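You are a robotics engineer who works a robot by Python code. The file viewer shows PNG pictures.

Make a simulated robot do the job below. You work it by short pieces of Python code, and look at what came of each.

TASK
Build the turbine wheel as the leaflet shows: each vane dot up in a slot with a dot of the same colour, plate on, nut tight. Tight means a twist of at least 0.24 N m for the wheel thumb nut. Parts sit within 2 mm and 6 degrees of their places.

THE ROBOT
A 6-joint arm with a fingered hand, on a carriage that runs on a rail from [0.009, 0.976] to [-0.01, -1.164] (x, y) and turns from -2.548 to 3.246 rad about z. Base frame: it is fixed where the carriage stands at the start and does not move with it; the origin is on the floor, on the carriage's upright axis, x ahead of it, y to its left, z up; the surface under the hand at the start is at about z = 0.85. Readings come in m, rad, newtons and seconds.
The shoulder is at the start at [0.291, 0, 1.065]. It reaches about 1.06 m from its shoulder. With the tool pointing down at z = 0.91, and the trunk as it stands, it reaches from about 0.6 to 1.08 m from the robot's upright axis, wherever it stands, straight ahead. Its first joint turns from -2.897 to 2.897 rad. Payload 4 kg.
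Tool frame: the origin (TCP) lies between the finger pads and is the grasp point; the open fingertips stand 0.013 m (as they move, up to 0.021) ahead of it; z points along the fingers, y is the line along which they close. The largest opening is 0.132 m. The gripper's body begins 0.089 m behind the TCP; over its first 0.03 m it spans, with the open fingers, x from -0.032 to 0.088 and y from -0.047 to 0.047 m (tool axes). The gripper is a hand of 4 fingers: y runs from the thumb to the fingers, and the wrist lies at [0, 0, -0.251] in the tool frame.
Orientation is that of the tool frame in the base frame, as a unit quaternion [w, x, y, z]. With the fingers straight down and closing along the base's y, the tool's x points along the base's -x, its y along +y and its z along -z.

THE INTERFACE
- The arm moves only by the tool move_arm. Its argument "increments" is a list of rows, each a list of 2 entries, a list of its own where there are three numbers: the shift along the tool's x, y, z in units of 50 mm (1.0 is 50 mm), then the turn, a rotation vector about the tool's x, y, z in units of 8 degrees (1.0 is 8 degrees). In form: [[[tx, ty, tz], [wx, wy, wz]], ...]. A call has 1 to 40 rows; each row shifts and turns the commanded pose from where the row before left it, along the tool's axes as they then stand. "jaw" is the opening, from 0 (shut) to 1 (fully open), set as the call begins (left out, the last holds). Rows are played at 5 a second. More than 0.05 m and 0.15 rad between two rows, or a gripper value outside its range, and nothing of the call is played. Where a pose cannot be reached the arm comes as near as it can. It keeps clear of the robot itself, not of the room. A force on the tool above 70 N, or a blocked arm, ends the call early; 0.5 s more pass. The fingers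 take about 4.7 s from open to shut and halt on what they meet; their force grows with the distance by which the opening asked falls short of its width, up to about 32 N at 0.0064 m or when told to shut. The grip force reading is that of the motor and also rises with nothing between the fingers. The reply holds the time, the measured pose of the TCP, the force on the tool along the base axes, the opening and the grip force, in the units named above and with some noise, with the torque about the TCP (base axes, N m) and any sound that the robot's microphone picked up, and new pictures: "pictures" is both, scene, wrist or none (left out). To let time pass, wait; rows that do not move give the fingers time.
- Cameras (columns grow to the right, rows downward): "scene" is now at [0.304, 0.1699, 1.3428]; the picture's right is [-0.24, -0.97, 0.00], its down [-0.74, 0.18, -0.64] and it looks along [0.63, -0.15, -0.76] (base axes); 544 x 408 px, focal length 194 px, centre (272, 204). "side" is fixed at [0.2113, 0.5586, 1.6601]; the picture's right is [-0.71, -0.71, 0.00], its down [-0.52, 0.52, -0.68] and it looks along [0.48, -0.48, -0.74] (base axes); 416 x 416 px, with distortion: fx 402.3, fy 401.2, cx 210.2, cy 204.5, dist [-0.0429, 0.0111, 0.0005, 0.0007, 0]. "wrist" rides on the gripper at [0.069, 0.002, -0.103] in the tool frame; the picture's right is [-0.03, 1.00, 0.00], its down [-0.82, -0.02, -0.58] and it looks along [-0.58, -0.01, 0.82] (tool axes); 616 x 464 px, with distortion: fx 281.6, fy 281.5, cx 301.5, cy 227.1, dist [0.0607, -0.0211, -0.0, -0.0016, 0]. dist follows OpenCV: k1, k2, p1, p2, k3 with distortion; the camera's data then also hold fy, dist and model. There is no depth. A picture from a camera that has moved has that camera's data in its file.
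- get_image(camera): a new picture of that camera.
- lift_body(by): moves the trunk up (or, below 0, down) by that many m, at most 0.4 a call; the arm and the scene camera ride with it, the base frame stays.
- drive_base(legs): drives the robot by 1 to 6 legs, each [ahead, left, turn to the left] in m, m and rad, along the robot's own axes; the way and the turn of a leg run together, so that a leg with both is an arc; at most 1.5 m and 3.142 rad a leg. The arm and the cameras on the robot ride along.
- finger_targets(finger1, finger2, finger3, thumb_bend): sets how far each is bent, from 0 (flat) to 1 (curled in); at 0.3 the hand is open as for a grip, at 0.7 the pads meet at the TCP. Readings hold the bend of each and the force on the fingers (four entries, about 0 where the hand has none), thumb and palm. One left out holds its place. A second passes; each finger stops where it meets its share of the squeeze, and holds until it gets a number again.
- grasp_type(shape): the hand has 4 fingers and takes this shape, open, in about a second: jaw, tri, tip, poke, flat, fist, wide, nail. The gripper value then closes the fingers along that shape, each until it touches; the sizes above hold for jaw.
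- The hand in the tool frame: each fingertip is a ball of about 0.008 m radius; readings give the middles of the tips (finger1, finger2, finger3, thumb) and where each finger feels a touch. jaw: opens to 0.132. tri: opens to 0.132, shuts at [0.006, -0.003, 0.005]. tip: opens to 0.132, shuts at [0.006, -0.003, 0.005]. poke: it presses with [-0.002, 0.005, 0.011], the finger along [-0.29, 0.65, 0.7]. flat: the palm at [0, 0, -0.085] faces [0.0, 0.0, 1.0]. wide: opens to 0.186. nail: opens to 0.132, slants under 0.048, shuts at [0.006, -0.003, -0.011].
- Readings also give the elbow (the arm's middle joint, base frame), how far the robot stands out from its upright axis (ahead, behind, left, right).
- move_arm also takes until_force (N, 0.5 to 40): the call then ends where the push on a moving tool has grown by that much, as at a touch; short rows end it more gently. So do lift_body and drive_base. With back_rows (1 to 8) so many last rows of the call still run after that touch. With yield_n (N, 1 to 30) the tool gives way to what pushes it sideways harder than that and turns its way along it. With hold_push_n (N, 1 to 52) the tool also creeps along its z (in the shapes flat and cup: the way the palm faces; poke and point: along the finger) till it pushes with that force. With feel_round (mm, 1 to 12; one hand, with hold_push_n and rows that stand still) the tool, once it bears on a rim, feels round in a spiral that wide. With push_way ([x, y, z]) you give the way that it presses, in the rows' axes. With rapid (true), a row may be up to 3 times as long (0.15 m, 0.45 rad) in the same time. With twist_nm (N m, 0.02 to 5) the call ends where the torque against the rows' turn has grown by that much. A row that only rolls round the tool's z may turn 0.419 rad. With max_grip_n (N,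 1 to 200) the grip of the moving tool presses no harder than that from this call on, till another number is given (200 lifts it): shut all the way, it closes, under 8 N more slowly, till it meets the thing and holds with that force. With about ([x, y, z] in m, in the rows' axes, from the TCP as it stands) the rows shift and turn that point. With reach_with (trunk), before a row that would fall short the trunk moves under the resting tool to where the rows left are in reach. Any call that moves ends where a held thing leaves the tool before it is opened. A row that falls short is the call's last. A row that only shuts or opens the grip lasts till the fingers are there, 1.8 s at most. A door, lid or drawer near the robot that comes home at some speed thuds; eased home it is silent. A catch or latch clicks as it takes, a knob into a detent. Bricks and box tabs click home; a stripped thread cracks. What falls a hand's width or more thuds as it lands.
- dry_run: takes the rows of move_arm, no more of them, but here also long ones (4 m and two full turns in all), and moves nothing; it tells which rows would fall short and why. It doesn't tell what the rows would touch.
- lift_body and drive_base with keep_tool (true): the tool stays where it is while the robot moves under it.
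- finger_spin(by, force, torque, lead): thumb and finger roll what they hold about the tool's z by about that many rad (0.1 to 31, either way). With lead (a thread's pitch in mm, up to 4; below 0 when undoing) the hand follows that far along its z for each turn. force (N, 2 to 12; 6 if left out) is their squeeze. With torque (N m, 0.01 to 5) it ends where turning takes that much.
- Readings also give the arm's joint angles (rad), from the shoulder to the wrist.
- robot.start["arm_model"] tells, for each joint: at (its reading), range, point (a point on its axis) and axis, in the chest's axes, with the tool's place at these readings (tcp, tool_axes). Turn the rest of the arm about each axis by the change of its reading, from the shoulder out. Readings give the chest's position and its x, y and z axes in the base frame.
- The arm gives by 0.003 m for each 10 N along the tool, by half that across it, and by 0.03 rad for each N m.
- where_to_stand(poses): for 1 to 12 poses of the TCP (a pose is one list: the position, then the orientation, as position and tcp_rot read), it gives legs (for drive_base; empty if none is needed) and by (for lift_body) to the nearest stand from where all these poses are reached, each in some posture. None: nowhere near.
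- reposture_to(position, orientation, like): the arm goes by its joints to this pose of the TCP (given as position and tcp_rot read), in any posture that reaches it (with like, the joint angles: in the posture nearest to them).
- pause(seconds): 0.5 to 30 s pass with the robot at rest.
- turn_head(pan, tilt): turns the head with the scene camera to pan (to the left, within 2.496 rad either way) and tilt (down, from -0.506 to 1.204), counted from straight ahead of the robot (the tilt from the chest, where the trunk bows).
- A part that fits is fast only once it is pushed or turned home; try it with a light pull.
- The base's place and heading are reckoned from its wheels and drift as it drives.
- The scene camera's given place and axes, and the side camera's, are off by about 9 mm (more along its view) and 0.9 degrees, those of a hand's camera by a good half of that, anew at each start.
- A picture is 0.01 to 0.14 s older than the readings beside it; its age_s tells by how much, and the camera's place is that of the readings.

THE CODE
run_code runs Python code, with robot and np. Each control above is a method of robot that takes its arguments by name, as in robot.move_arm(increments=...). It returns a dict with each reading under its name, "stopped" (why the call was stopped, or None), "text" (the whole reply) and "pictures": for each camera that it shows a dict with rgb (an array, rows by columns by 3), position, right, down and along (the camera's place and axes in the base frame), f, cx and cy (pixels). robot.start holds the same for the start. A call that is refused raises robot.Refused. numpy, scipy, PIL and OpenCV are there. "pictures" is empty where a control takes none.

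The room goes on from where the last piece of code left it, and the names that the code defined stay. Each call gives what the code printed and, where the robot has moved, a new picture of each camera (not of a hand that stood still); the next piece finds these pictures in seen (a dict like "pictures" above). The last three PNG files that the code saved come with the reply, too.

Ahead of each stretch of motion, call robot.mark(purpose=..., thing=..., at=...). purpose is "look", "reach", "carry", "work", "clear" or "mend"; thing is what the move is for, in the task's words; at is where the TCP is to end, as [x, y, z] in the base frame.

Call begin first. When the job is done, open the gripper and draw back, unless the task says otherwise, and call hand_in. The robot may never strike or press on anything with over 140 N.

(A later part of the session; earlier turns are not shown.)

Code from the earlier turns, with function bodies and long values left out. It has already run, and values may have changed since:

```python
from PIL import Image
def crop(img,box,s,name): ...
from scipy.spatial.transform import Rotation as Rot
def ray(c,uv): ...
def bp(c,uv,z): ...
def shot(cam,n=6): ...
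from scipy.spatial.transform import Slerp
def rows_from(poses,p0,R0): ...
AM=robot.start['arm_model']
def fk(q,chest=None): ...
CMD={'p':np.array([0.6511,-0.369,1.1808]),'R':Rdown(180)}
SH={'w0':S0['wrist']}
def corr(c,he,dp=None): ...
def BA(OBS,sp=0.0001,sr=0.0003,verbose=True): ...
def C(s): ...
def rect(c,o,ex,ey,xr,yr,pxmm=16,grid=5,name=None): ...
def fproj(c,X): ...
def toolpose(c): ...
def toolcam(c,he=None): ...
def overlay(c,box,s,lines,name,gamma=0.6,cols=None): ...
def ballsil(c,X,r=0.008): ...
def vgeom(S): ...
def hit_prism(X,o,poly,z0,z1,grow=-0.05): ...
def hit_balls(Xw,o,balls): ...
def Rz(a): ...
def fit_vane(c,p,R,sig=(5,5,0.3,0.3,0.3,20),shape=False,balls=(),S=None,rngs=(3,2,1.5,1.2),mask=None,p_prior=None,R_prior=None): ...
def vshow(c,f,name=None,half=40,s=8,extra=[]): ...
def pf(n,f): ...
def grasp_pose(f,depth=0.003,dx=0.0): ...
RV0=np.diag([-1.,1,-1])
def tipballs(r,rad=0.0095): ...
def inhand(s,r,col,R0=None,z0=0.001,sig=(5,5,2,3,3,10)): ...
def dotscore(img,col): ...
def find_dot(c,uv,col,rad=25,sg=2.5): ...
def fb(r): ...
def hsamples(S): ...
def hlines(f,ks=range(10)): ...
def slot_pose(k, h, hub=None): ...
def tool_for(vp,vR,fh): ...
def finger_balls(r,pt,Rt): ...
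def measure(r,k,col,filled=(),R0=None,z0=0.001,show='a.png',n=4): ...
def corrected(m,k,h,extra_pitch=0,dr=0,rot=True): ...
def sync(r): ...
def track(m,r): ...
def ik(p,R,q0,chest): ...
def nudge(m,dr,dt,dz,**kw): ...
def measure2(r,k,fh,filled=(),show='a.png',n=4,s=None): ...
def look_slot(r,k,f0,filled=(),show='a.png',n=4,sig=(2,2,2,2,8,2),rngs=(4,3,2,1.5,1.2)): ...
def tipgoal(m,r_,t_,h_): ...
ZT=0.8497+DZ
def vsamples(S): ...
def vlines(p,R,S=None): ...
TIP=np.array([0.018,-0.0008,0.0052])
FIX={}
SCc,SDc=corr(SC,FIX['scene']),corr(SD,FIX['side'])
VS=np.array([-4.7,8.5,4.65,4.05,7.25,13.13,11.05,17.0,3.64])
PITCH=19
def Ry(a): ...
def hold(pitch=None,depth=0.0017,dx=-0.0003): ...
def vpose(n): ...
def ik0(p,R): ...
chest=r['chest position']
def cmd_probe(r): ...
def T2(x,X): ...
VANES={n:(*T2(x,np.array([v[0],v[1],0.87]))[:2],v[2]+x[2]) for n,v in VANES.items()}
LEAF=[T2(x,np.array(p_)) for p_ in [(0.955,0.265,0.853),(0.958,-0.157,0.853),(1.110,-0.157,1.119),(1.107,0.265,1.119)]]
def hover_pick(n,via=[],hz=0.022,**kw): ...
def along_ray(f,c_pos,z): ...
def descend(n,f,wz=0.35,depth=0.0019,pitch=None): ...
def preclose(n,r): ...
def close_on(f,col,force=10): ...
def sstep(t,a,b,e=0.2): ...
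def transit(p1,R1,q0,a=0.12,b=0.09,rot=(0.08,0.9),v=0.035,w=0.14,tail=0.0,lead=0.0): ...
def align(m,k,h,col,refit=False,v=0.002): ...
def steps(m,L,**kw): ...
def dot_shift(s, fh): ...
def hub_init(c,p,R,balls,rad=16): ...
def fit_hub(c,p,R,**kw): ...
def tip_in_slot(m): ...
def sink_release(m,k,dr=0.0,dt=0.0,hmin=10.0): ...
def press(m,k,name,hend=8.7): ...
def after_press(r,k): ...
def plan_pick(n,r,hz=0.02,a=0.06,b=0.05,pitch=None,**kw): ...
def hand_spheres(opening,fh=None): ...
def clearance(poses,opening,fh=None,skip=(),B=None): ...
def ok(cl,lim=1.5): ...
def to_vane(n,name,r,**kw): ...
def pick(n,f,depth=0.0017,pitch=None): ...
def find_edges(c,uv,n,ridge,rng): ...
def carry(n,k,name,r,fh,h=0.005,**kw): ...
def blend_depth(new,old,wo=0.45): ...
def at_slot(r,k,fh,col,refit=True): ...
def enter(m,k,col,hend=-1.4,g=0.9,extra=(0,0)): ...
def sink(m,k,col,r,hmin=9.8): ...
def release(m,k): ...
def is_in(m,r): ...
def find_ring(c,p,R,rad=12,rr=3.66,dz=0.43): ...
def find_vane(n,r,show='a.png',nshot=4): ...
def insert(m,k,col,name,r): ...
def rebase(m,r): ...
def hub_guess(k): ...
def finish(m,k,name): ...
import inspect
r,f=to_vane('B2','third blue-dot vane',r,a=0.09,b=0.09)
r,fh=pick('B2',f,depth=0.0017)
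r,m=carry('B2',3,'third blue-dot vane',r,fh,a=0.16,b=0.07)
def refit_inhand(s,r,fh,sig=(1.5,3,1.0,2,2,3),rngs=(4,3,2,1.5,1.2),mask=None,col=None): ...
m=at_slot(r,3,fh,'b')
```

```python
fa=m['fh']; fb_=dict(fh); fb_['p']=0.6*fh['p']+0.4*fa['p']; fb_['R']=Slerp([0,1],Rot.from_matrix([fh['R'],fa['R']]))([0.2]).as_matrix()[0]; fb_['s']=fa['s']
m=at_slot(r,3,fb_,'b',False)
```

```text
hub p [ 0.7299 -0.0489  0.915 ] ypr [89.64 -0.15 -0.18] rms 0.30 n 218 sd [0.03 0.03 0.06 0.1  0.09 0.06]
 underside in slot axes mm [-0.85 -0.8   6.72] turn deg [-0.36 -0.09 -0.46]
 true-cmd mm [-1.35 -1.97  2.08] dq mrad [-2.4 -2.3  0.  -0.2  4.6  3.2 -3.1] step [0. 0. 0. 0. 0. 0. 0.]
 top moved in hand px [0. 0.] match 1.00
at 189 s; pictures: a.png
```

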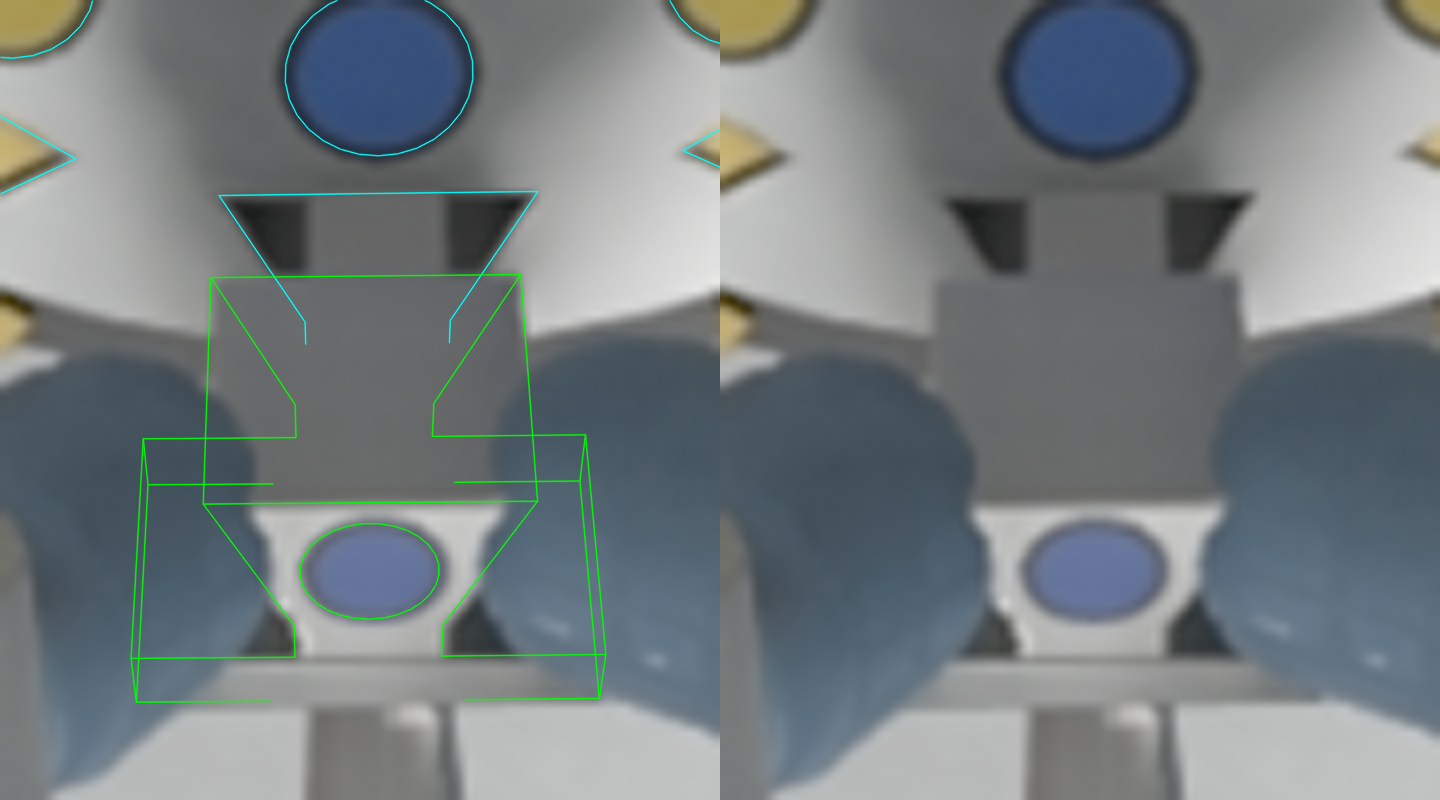

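```python
fb_['p']=fb_['p']+[0,0.00015,0]; m=at_slot(r,3,fb_,'b',False)
r,m=insert(m,3,'b','third blue-dot vane',r)
```

```text
hub p [ 0.7299 -0.0489  0.915 ] ypr [89.64 -0.16 -0.18] rms 0.30 n 219 sd [0.03 0.03 0.06 0.1  0.09 0.06]
 underside in slot axes mm [-0.85 -0.65  6.72] turn deg [-0.35 -0.09 -0.46]
 true-cmd mm [-1.35 -1.97  2.09] dq mrad [-2.4 -2.3  0.  -0.2  4.6  3.2 -3.1] step [0. 0. 0. 0. 0. 0. 0.]
 top moved in hand px [0. 0.] match 1.00
t 190.1 pos [0.672, -0.0693, 0.9399] err mm [-0.  -0.1  0.3] rot err [-0.04  0.37 -0.17] F [0.2, -0.5, -0.7] T [0.0, 0.0, 0.0] open 0.0108 grip 10.2 ff [10.7, 0.0, 0.0, 0.0, 8.3, 0.0] q [0.442, 0.482, 0.0, 1.909, -0.278, 1.052, 0.984] STOP: None
   extra {'touch': [[0.0186, 0.0078, 0.0055], None, None, [0.0199, -0.0076, 0.0044]], "joints allow a turn about the tool's z of": [1.92, -3.84]}
  bend [0.68, 0.72, 0.72, 0.66] ff [10.7, 0.0, 0.0, 0.0, 8.3, 0.0] tips [0.0179, 0.0119, 0.0051] [0.018, -0.0123, 0.0048] touch [[0.0186, 0.0078, 0.0055], None, None, [0.0199, -0.0076, 0.0044]] open 0.0108 None
 hub p [ 0.7307 -0.0481  0.9147] ypr [89.54 -0.17 -0.11] rms 0.34 n 205 sd [0.03 0.03 0.06 0.1  0.09 0.06]
 underside in slot axes mm [ 0.95 -0.32  0.85] turn deg [ 0.04 -0.36  0.1 ]
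 true-cmd mm [-2.3  -1.95  1.76] dq mrad [-4.9 -0.9  0.  -0.6 -2.1  7.5  0.6] step [ -0.5   4.6   0.   10.4  -9.4 -20.3   3.3]
 top moved in hand px [0. 0.] match 0.99
t 191.0 pos [0.6733, -0.0681, 0.9383] err mm [0.4 1.1 0.9] rot err [-0.04  0.37 -0.17] F [0.3, 0.3, -0.8] T [0.01, 0.01, 0.03] open 0.0108 grip 9.5 ff [10.7, 0.0, 0.0, 0.0, 8.3, 0.0] q [0.442, 0.487, 0.0, 1.908, -0.278, 1.049, 0.986] STOP: None
   extra {'touch': [[0.0183, 0.0079, 0.0067], None, None, [0.0204, -0.0078, 0.0039]], "joints allow a turn about the tool's z of": [1.92, -3.84]}
  bend [0.68, 0.72, 0.72, 0.66] ff [10.7, 0.0, 0.0, 0.0, 8.3, 0.0] tips [0.0179, 0.0119, 0.0051] [0.018, -0.0123, 0.0048] touch [[0.0183, 0.0079, 0.0067], None, None, [0.0204, -0.0078, 0.0039]] open 0.0108 None
 hub p [ 0.7296 -0.0484  0.9145] ypr [89.61 -0.21 -0.27] rms 0.35 n 202 sd [0.03 0.03 0.05 0.09 0.08 0.05]
 underside in slot axes mm [-0.05  0.27 -1.27] turn deg [ 0.03 -0.41  0.1 ]
 true-cmd mm [-2.07 -2.2   1.89] dq mrad [-4.1 -1.   0.  -0.2 -1.8  7.9  0.8] step [-0.8  5.1  0.  -1.4 -0.3 -3.4  1.8]
 top moved in hand px [0. 0.] match 0.99
t 191.9 pos [0.6712, -0.0682, 0.9358] err mm [-1.6  0.8  1.9] rot err [ 0.09  0.27 -0.18] F [0.3, 0.4, 1.8] T [0.0, -0.02, -0.01] open 0.0108 grip 9.8 ff [11.7, 0.1, 0.0, 0.0, 8.6, 0.0] q [0.442, 0.492, 0.0, 1.911, -0.279, 1.04, 0.988] STOP: None
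   extra {'touch': [[0.0205, 0.0096, 0.0068], None, None, [0.02, -0.0084, 0.0041]], "joints allow a turn about the tool's z of": [1.92, -3.84]}
  bend [0.68, 0.72, 0.72, 0.66] ff [11.7, 0.1, 0.0, 0.0, 8.6, 0.0] tips [0.0179, 0.0119, 0.0051] [0.0175, -0.0127, 0.0036] touch [[0.0205, 0.0096, 0.0068], None, None, [0.02, -0.0084, 0.0041]] open 0.0108 None
 hub p [ 0.7288 -0.0476  0.9144] ypr [89.48 -0.14 -0.22] rms 0.36 n 193 sd [0.03 0.03 0.05 0.09 0.08 0.05]
 underside in slot axes mm [ 0.09  0.43 -4.91] turn deg [-0.01 -0.37  0.11]
 true-cmd mm [-2.07 -2.61  1.66] dq mrad [-3.8 -1.1  0.   0.  -1.6  6.5  0.1] step [-0.3  5.1  0.   2.8 -1.2 -7.5  2.7]
 top moved in hand px [0. 0.] match 0.98
t 193.8 pos [0.6709, -0.0686, 0.9451] err mm [ 0.1 -0.1 -0.2] rot err [ 0.09  0.27 -0.18] F [0.2, -0.8, 0.2] T [0.01, 0.0, -0.01] open 0.0218 grip 0.1 ff [0.1, 0.0, 0.0, 0.0, 0.0, 0.1] q [0.443, 0.471, 0.0, 1.911, -0.276, 1.059, 0.983] STOP: None
   extra {"joints allow a turn about the tool's z of": [1.92, -3.84]}
  bend [0.63, 0.65, 0.65, 0.63] ff [0.1, 0.0, 0.0, 0.0, 0.0, 0.1] tips [0.0181, 0.0188, 0.0051] [0.018, -0.0174, 0.0054] touch None open 0.0218 None
 hub p [ 0.73   -0.0481  0.915 ] ypr [89.62 -0.11  0.03] rms 0.26 n 192 sd [0.03 0.04 0.06 0.11 0.1  0.06]
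 dot [49.55 -0.26  5.92] back-bottom [ 42.29   0.31 -10.18] turn [2.  8.5 0.1] rms 0.20 tips [48.8 19.2 19.5] [ 49.1 -17.   19.8]
 ring at the seat: score -0.01 [-0.86 -1.61 -0.  ] [42.59 45.16 50.16]
t 196.4 pos [0.6727, -0.0682, 0.9357] err mm [-1.3 -0.4  1.1] rot err [-0.04  0.37 -0.17] F [-0.4, -0.6, -0.5] T [0.01, 0.0, 0.03] open 0.0 grip 2.5 ff [0.0, 0.0, 0.0, 0.0, 0.0, 0.0] q [0.44, 0.492, 0.0, 1.909, -0.278, 1.042, 0.99] STOP: None
   extra {"joints allow a turn about the tool's z of": [1.92, -4.014]}
  bend [0.71, 0.71, 0.71, 0.7] ff [0.0, 0.0, 0.0, 0.0, 0.0, 0.0] tips [0.0179, 0.0067, 0.0055] [0.0172, -0.006, 0.005] touch None open 0.0 None
 tip [45.9 -0.1  9.9]
DONE 3
at 196 s; pictures: scene, wrist, side, c.png, b.png, a.png
```

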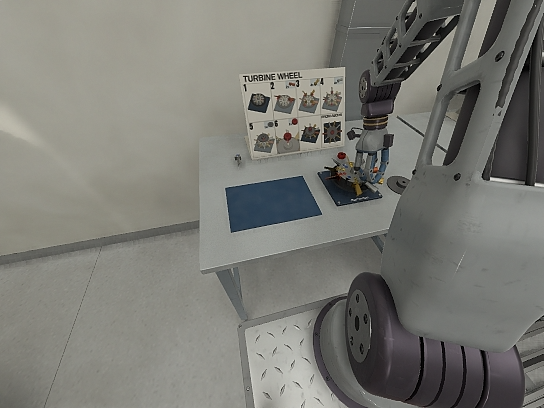

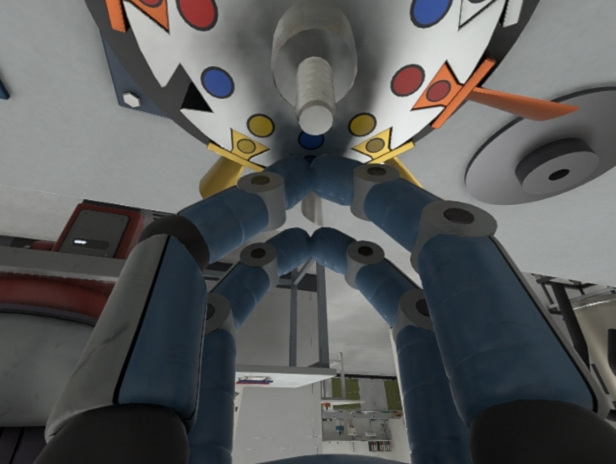

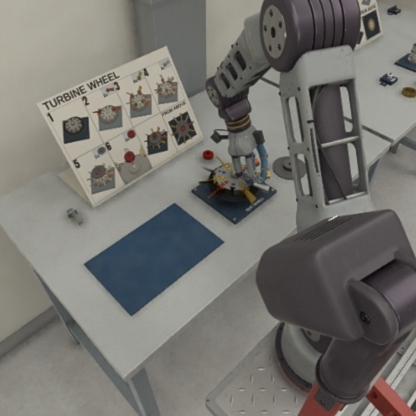

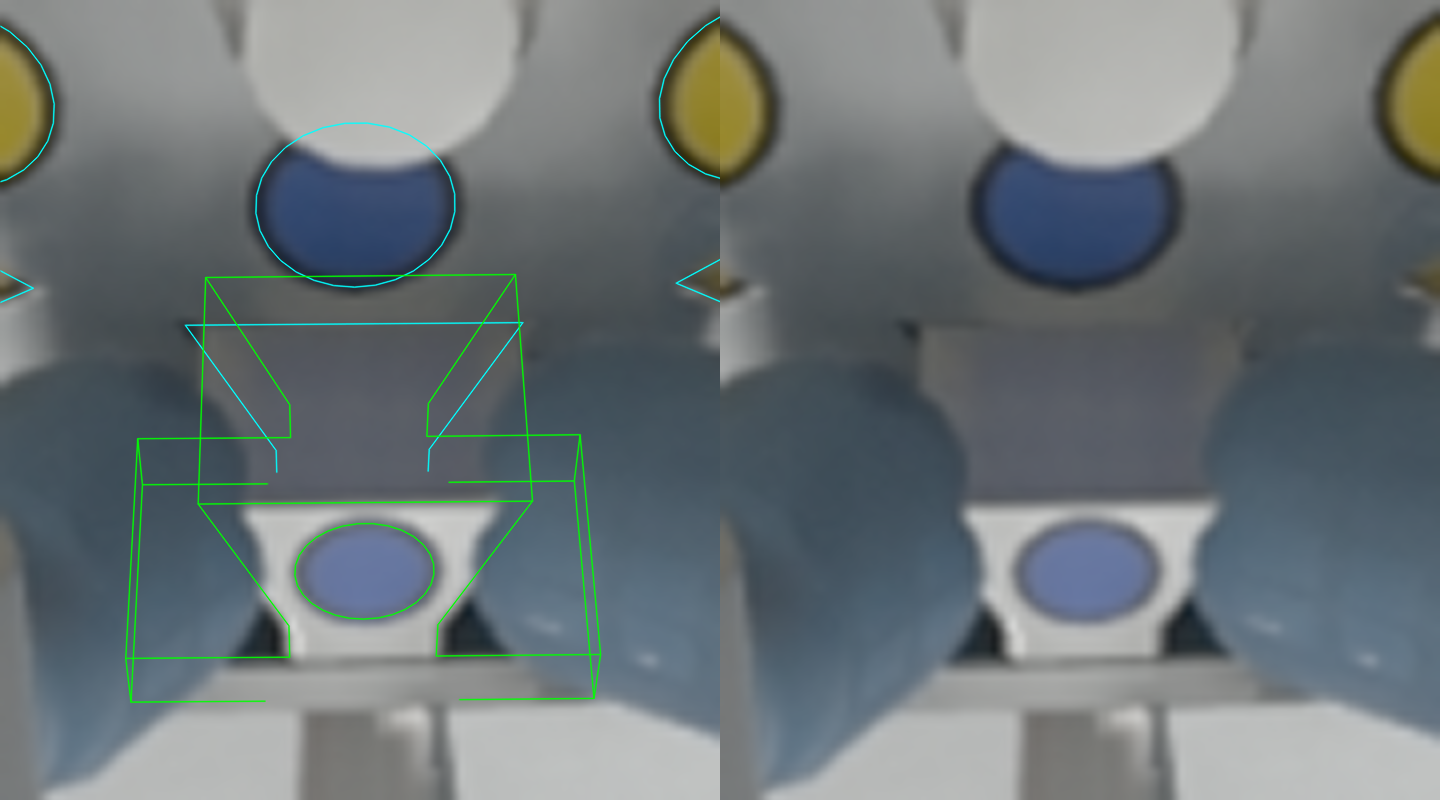

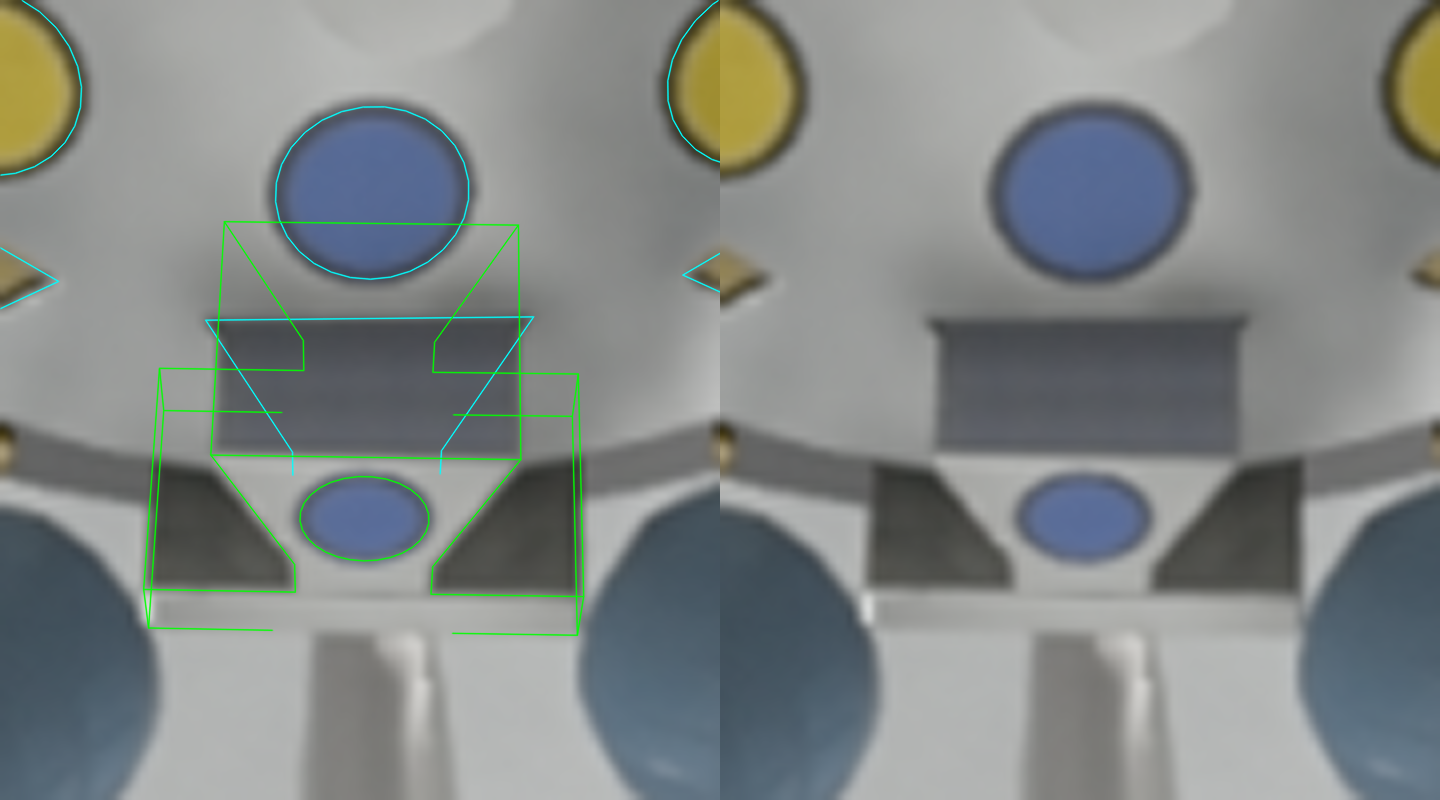

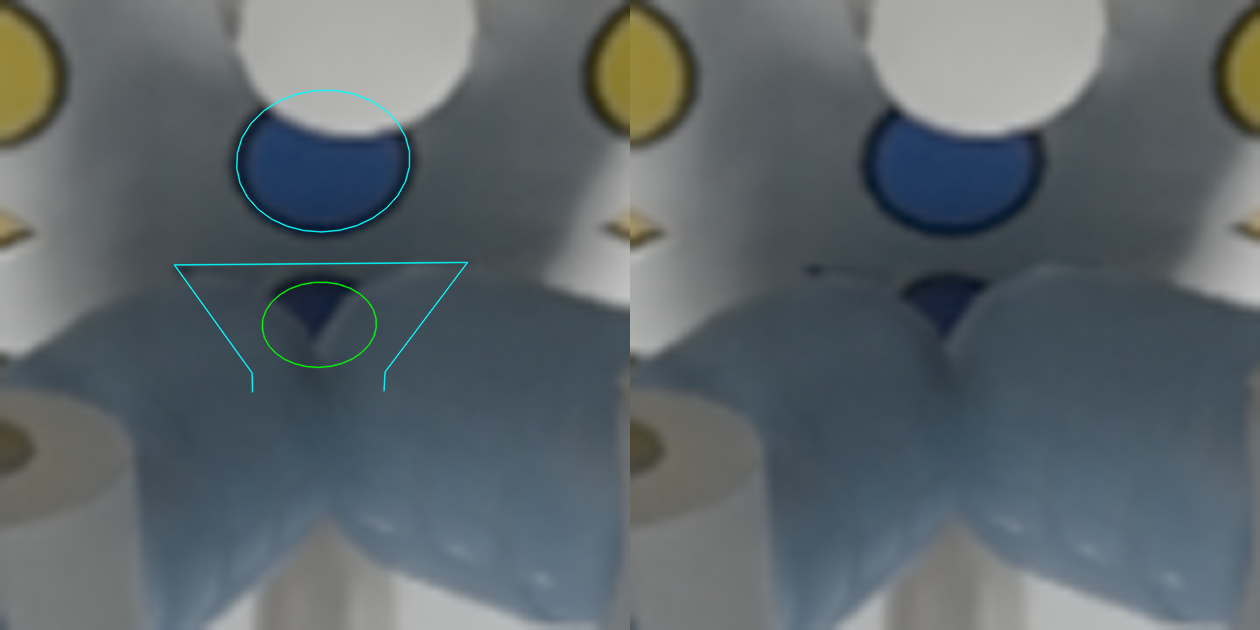

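```python
print(np.round(LEAF,3), list(SH.keys()))
c=C(SH['b2h']); vp,vR=vpose('B3')
LL=[np.array([LEAF[i]+(LEAF[(i+1)%4]-LEAF[i])*t for t in np.linspace(0,1,40)]) for i in range(4)]
def vis_lines(c,Ls): 
    out=[]
    for L in Ls:
        d=(L-c['position']); z=d@np.array(c['along']); ok_=z>0.55*np.linalg.norm(d,axis=1)
        if ok_.sum()>1: out.append(L[ok_])
    return out
overlay(c,(400,0,616,300),4,vis_lines(c,LL+vlines(vp,vR)),'a.png')
s2=shot('side',8); cs=dict(SDc); cs['rgb']=s2['rgb']; overlay(cs,(20,80,140,250),7,LL+vlines(vp,vR),'b.png',gamma=0.9)
s3=shot('scene',8); crop(s3['rgb'],(215,60,305,185),9,'c.png')
```

```text
[[ 0.959  0.265  0.853]
 [ 0.962 -0.157  0.853]
 [ 1.109 -0.157  1.119]
 [ 1.106  0.265  1.119]] ['w0', 'w1', 'w2', 'w3', 'w3b', 'w4', 'p6', 'b2h', 'b2g']
at 196 s; pictures: a.png, b.png, c.png
```

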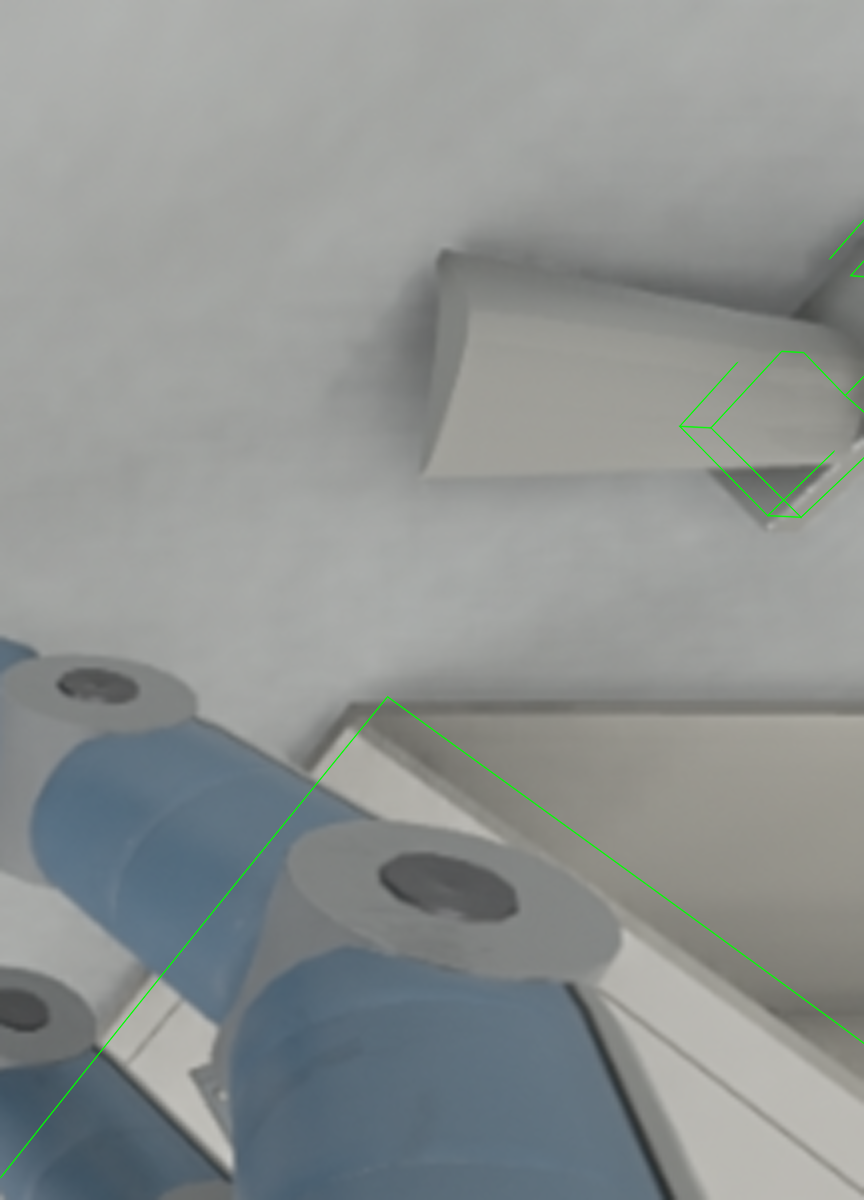

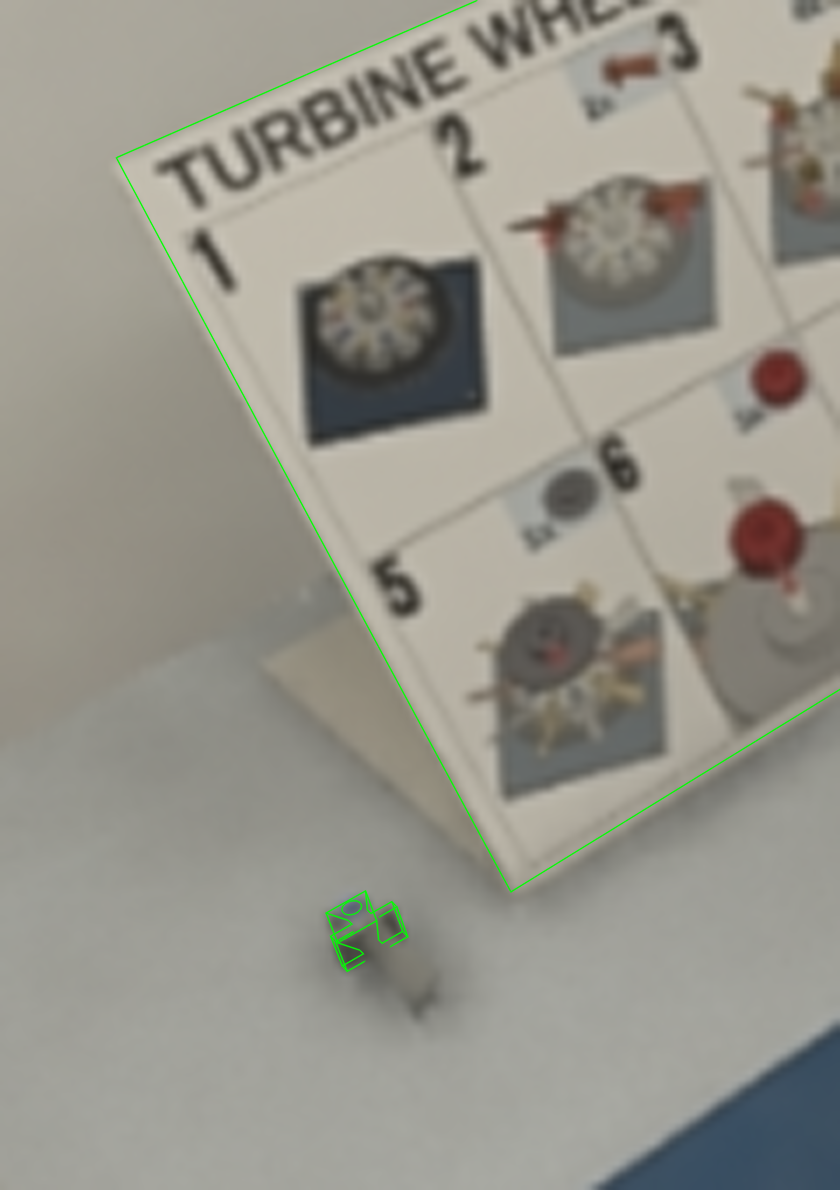

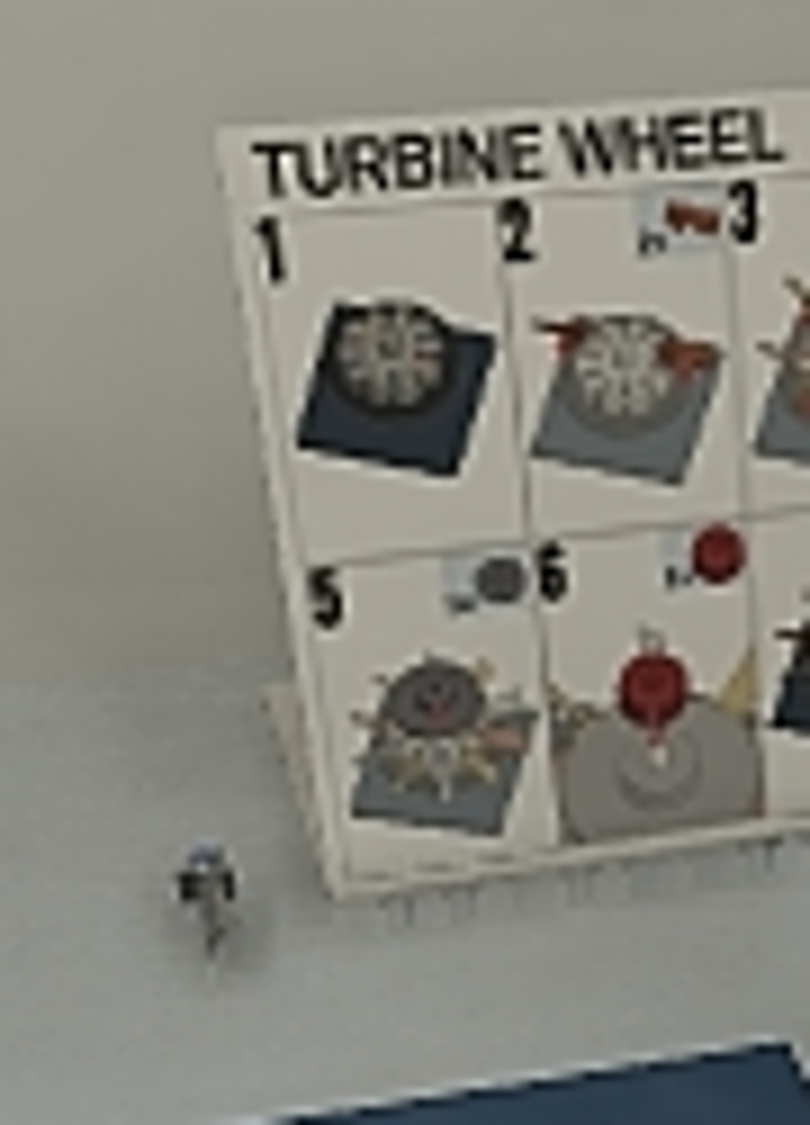

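```python
c=C(SH['b2h']); print(bp(c,np.array([487.0,176.0]),ZT),bp(c,np.array([612,175.5]),ZT), 'platform corner',bp(c,np.array([591.5,131.5]),ZT+0.0168),'blade tip',bp(c,np.array([505,118.5]),ZT+0.0168))
c=C(SH['b2g']); overlay(c,(400,50,616,300),4,[], 'a.png')
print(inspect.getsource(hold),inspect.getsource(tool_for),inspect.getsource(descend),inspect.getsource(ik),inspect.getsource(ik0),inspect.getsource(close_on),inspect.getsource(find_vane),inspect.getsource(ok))
for pitch in (19,25,30):
    gp,gR=tool_for(*vpose('B3'),hold(pitch))
    q=ik0(gp,gR,chest) if ik0.__code__.co_argcount==3 else None
    print(pitch,np.round(gp,3),[clearance([(gp,gR)],o,skip=('B3',))['leaflet'] for o in (0.033,0.028,0.012)],q)
```

```text
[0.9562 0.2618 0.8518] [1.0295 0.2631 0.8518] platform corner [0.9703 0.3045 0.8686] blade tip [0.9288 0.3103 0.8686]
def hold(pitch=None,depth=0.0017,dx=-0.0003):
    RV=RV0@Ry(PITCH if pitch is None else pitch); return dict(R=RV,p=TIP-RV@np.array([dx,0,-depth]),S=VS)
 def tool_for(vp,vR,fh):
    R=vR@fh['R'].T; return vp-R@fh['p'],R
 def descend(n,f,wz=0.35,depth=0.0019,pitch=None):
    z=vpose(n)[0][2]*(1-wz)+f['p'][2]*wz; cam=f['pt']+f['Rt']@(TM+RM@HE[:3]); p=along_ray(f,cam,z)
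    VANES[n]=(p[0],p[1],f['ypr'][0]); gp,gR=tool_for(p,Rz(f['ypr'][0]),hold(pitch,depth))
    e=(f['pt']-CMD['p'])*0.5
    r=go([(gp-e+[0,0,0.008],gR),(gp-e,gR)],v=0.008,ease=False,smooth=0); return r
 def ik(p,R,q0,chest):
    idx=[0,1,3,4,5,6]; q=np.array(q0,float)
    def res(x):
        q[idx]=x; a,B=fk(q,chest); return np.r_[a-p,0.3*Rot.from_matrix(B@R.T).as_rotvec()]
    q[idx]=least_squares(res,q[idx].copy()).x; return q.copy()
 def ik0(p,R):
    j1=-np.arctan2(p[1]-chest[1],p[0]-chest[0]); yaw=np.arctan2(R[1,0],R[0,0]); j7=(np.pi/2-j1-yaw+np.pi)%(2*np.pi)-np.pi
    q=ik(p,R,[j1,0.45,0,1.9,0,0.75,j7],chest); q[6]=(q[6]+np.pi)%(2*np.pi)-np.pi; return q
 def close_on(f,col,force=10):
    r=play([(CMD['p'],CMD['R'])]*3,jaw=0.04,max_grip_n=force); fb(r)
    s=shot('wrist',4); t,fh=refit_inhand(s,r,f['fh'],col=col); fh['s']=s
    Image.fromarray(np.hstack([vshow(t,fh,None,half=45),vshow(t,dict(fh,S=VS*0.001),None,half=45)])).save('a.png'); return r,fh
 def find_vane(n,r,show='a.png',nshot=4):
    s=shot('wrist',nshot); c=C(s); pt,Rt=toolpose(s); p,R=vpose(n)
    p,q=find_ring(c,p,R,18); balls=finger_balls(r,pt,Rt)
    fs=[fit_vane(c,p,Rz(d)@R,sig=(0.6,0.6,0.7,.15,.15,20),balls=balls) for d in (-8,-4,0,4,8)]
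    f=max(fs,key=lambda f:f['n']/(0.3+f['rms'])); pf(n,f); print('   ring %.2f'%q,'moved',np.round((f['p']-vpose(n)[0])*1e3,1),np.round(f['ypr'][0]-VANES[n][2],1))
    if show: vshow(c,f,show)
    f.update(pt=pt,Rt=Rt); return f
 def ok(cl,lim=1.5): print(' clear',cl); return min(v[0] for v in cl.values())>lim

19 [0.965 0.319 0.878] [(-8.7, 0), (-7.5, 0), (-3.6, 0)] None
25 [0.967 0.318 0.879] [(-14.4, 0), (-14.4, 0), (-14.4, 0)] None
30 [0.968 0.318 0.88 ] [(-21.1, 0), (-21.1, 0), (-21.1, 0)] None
at 196 s; pictures: a.png
```

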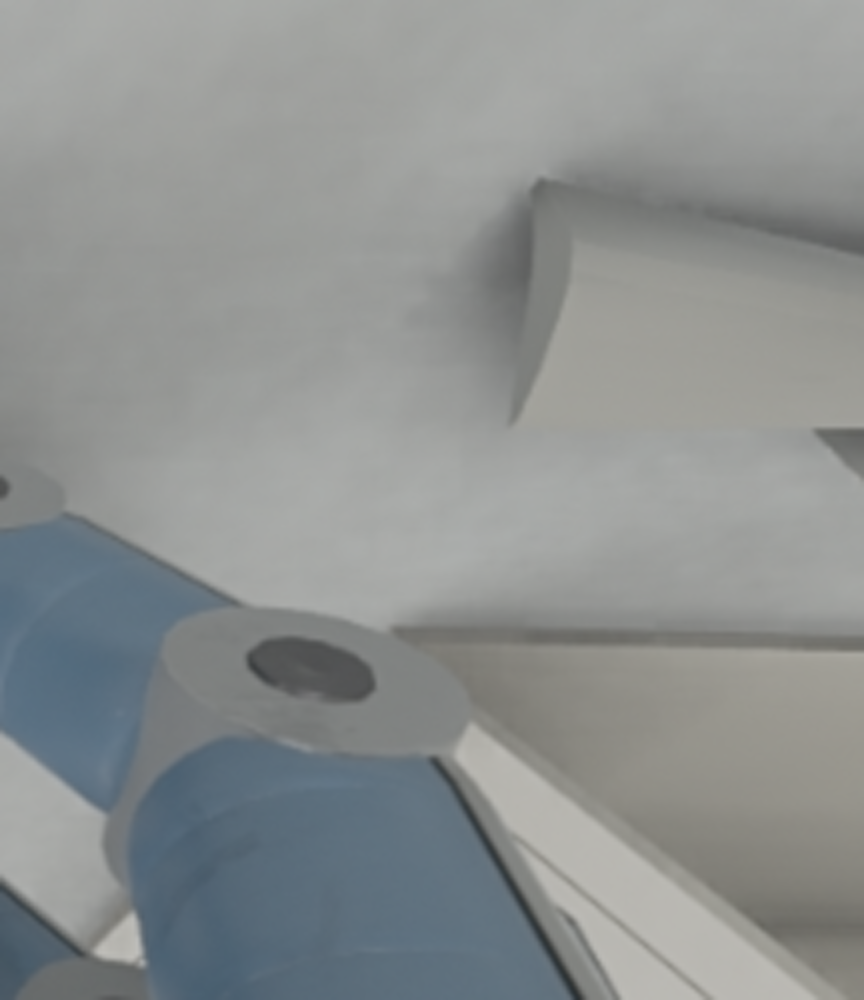

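```python
s=shot('wrist',4); pt,Rt=toolpose(s); t=toolcam(s)
s3=shot('scene',12); s2=shot('side',12); cs=dict(SDc); cs['rgb']=s2['rgb']
sc3=corr(s3,FIX['scene'])
i1=rect(sc3,pt+Rt@[-0.018,0,0],Rt[:,1],-Rt[:,2],(-75,75),(-20,130),pxmm=6,grid=10)
Image.fromarray(i1).save('a.png')
tb=toolcam(SH['b2h']); tg=toolcam(SH['b2g'])
Image.fromarray(np.hstack([rect(x,[0.029,0,0],[0,1,0],[0,0,1],(0,75),(-80,20),pxmm=7,grid=10) for x in (t,tg,tb)])).save('b.png')
```

```text
at 196 s; pictures: a.png, b.png
```

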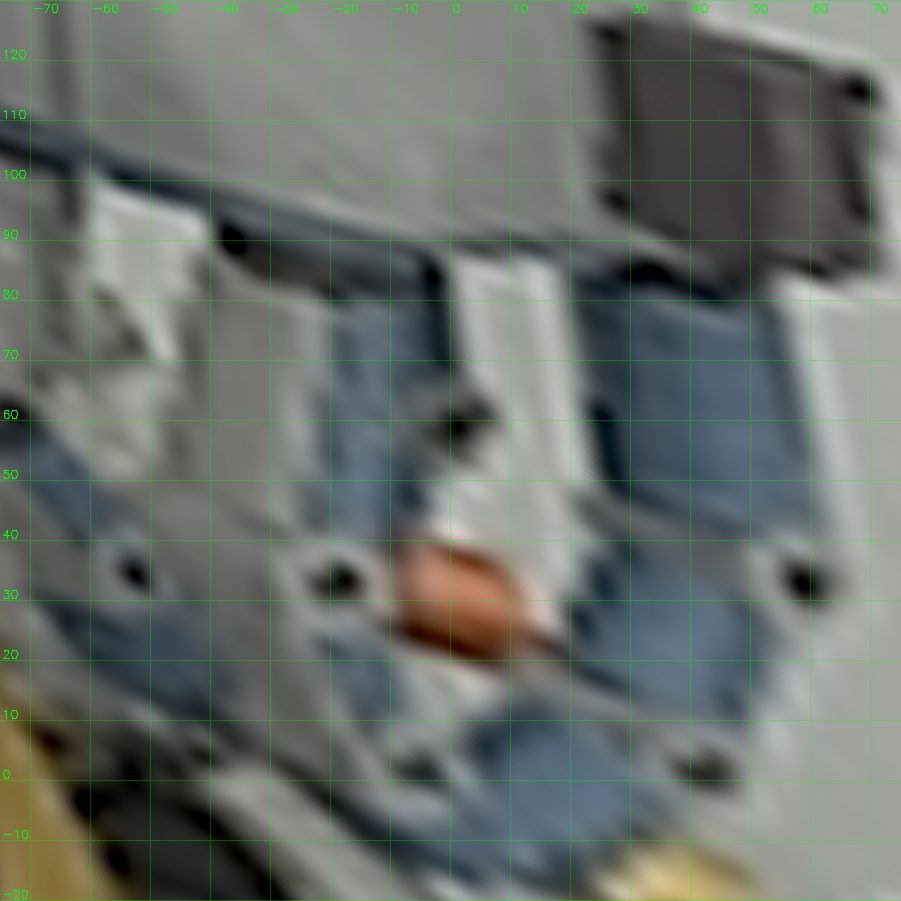

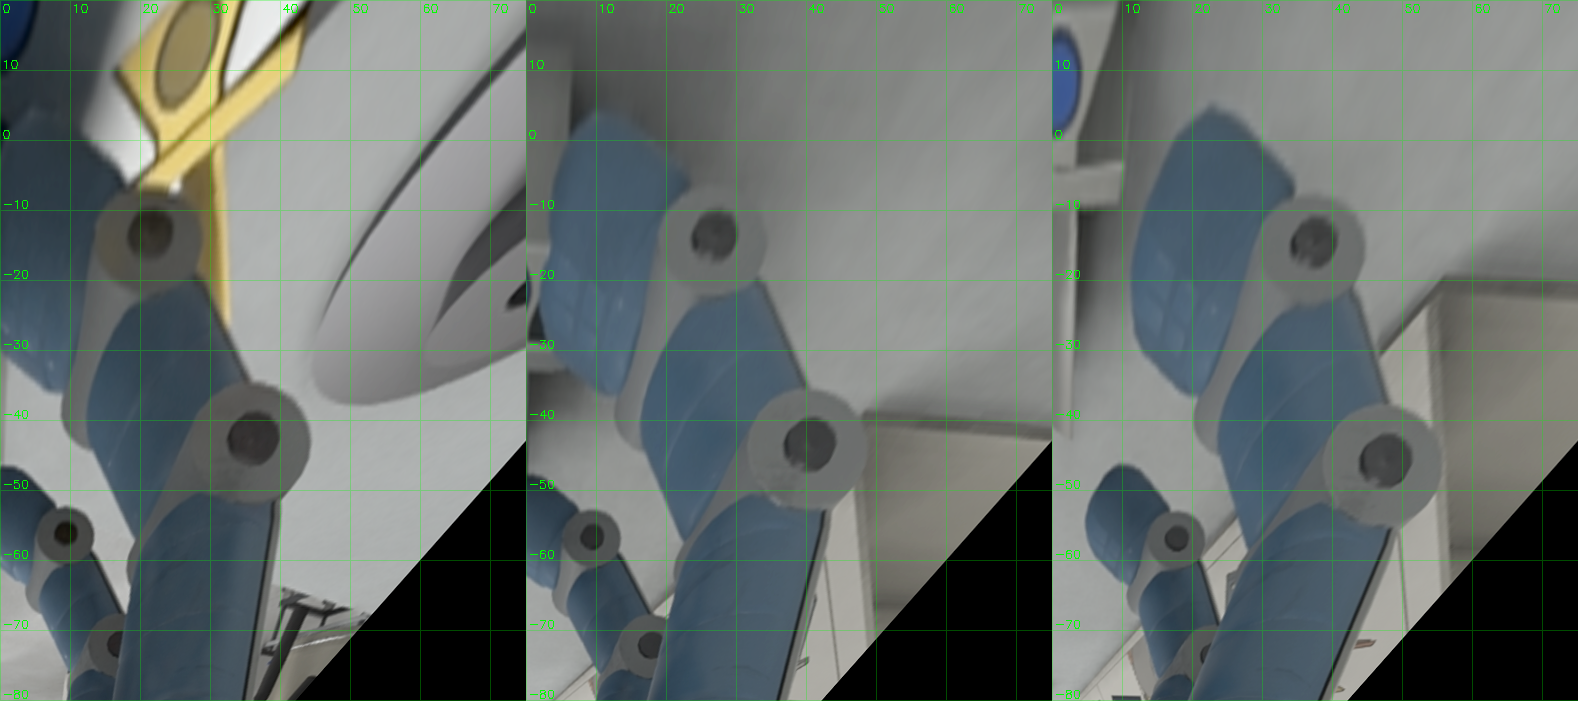

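```python
LEAF[0]=[0.957,0.2625,0.853]; LEAF[3][1]=0.2645
ROLL=0
def Rx(a): return Rot.from_euler('x',a,degrees=True).as_matrix()
def hold(pitch=None,depth=0.0017,dx=-0.0003):
    RV=RV0@Ry(PITCH if pitch is None else pitch)@Rx(ROLL); return dict(R=RV,p=TIP-RV@np.array([dx,0,-depth]),S=VS)
def hand_spheres(opening,fh=None):
    B=[]; yt=opening/2+0.008
    for x in (0.018,-0.018):
        for sg in (1,-1):
            ch=[(yt,0.005,0.0095),(yt+0.0135,-0.014,0.0105),(0.0335+yt*0.6,-0.044,0.0115),(0.034,-0.089,0.013)]
            for a,b in zip(ch[:-1],ch[1:]):
                for u in (0,.33,.66): y,z,rr=np.array(a)*(1-u)+np.array(b)*u; B.append((x,sg*y,z,rr))
    B+=[(0.072,y,-0.106,0.022) for y in (-0.012,0.008)]+[(x,y,z,0.026) for x in (-.01,.01) for y in (-.024,.024) for z in (-0.11,-0.14)]+[(0,0,z,0.05) for z in (-0.19,-0.25)]+[(0,0,-0.27,0.07)]
    if fh is not None:
        for X in [(0,-.006,-.0085,.0095),(0,.006,-.0085,.0095),(.009,.009,-.0085,.009),(.009,-.009,-.0085,.009)]+[(x,0,-.0085,.0095) for x in (.02,.03,.04,.048)]: B.append((*(fh['p']+fh['R']@X[:3]),X[3]))
    return np.array(B)
VANES['B3']=(0.9800,0.3170,178.0)
for ROLL in (-7,0,7):
    gp,gR=tool_for(*vpose('B3'),hold()); print(ROLL,np.round(gR[:,2],2),[clearance([(gp,gR)],o,skip=('B3',))['leaflet'] for o in (0.033,0.027,0.011)],np.round(ik0(gp,gR),2),np.round(fk(ik0(gp,gR),chest)[0]-gp,4))
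    if ROLL: 
        for pp in (gp+[-0.012,0.003,0.03],gp): print(robot.dry_run(increments=rows_from([(pp,gR)],CMD['p'],CMD['R']))['text'][:600])
print([j['range'] for j in AM['joints']] if 'joints' in AM else AM)
```

```text
-7 [-0.33 -0.1  -0.94] [(-1.0, 0), (0.8, 0), (5.6, 0)] [-0.22  1.16  0.    0.73 -0.03  1.6   1.85] [-0. -0. -0.]
every row is in reach
fingertips at the last pose, as now bent (base frame): [[0.967, 0.313, 0.898], [0.933, 0.316, 0.91], [0.933, 0.328, 0.908], [0.967, 0.326, 0.897]]
every row is in reach
fingertips at the last pose, as now bent (base frame): [[0.979, 0.31, 0.868], [0.945, 0.313, 0.88], [0.945, 0.325, 0.878], [0.979, 0.323, 0.867]]
0 [-0.33  0.01 -0.95] [(-6.0, 0), (-4.4, 0), (0.1, 0)] [-0.18  1.13  0.    0.79  0.07  1.54  1.77] [-0. -0. -0.]
7 [-0.32  0.13 -0.94] [(-13.8, 0), (-13.8, 0), (-13.8, 0)] [-0.14  1.11  0.    0.84  0.17  1.5   1.68] [-0. -0. -0.]
every row is in reach
fingertips at the last pose, as now bent (base frame): [[0.967, 0.313, 0.896], [0.933, 0.313, 0.908], [0.933, 0.326, 0.91], [0.967, 0.326, 0.898]]
every row is in reach
fingertips at the last pose, as now bent (base frame): [[0.979, 0.31, 0.866], [0.945, 0.31, 0.878], [0.945, 0.323, 0.88], [0.979, 0.323, 0.868]]
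{'at': [0.79692, 0.23946, 0.0, 1.53275, 0.00017, 1.36939, -2.36789], 'range': [[-2.86234, 2.86234], [-1.46608, 2.05949], [0.0, 0.0], [0.03491, 2.56563], [-2.86234, 2.86234], [-2.00713, 2.00713], [-3.00197, 3.00197]], 'point': [[0.0, 0.0, -0.1625], [0.0, 0.0, 0.0], [0.0211, -0.0216, 0.1236], [0.0974, -0.0997, 0.4024], [0.1854, -0.1898, 0.4176], [0.3605, -0.369, 0.3665], [0.3605, -0.3689, 0.2965]], 'axis': [[0.0, 0.0, -1.0], [0.7152, 0.6989, 0.0], [0.0, 0.0, 0.0], [0.7152, 0.6989, 0.0], [0.6848, -0.7008, -0.1999], [0.7152, 0.6989, 0.0001], [0.0001, 0.0, -1.0]], 'slides': [False, False, False, False, False, False, False], 'tcp': [0.3606, -0.3689, 0.1151], 'tool_axes': [[-1.0, -0.0001, -0.0001], [-0.0001, 1.0, 0.0], [0.0001, 0.0, -1.0]]}
at 196 s; pictures: scene, wrist, side
```

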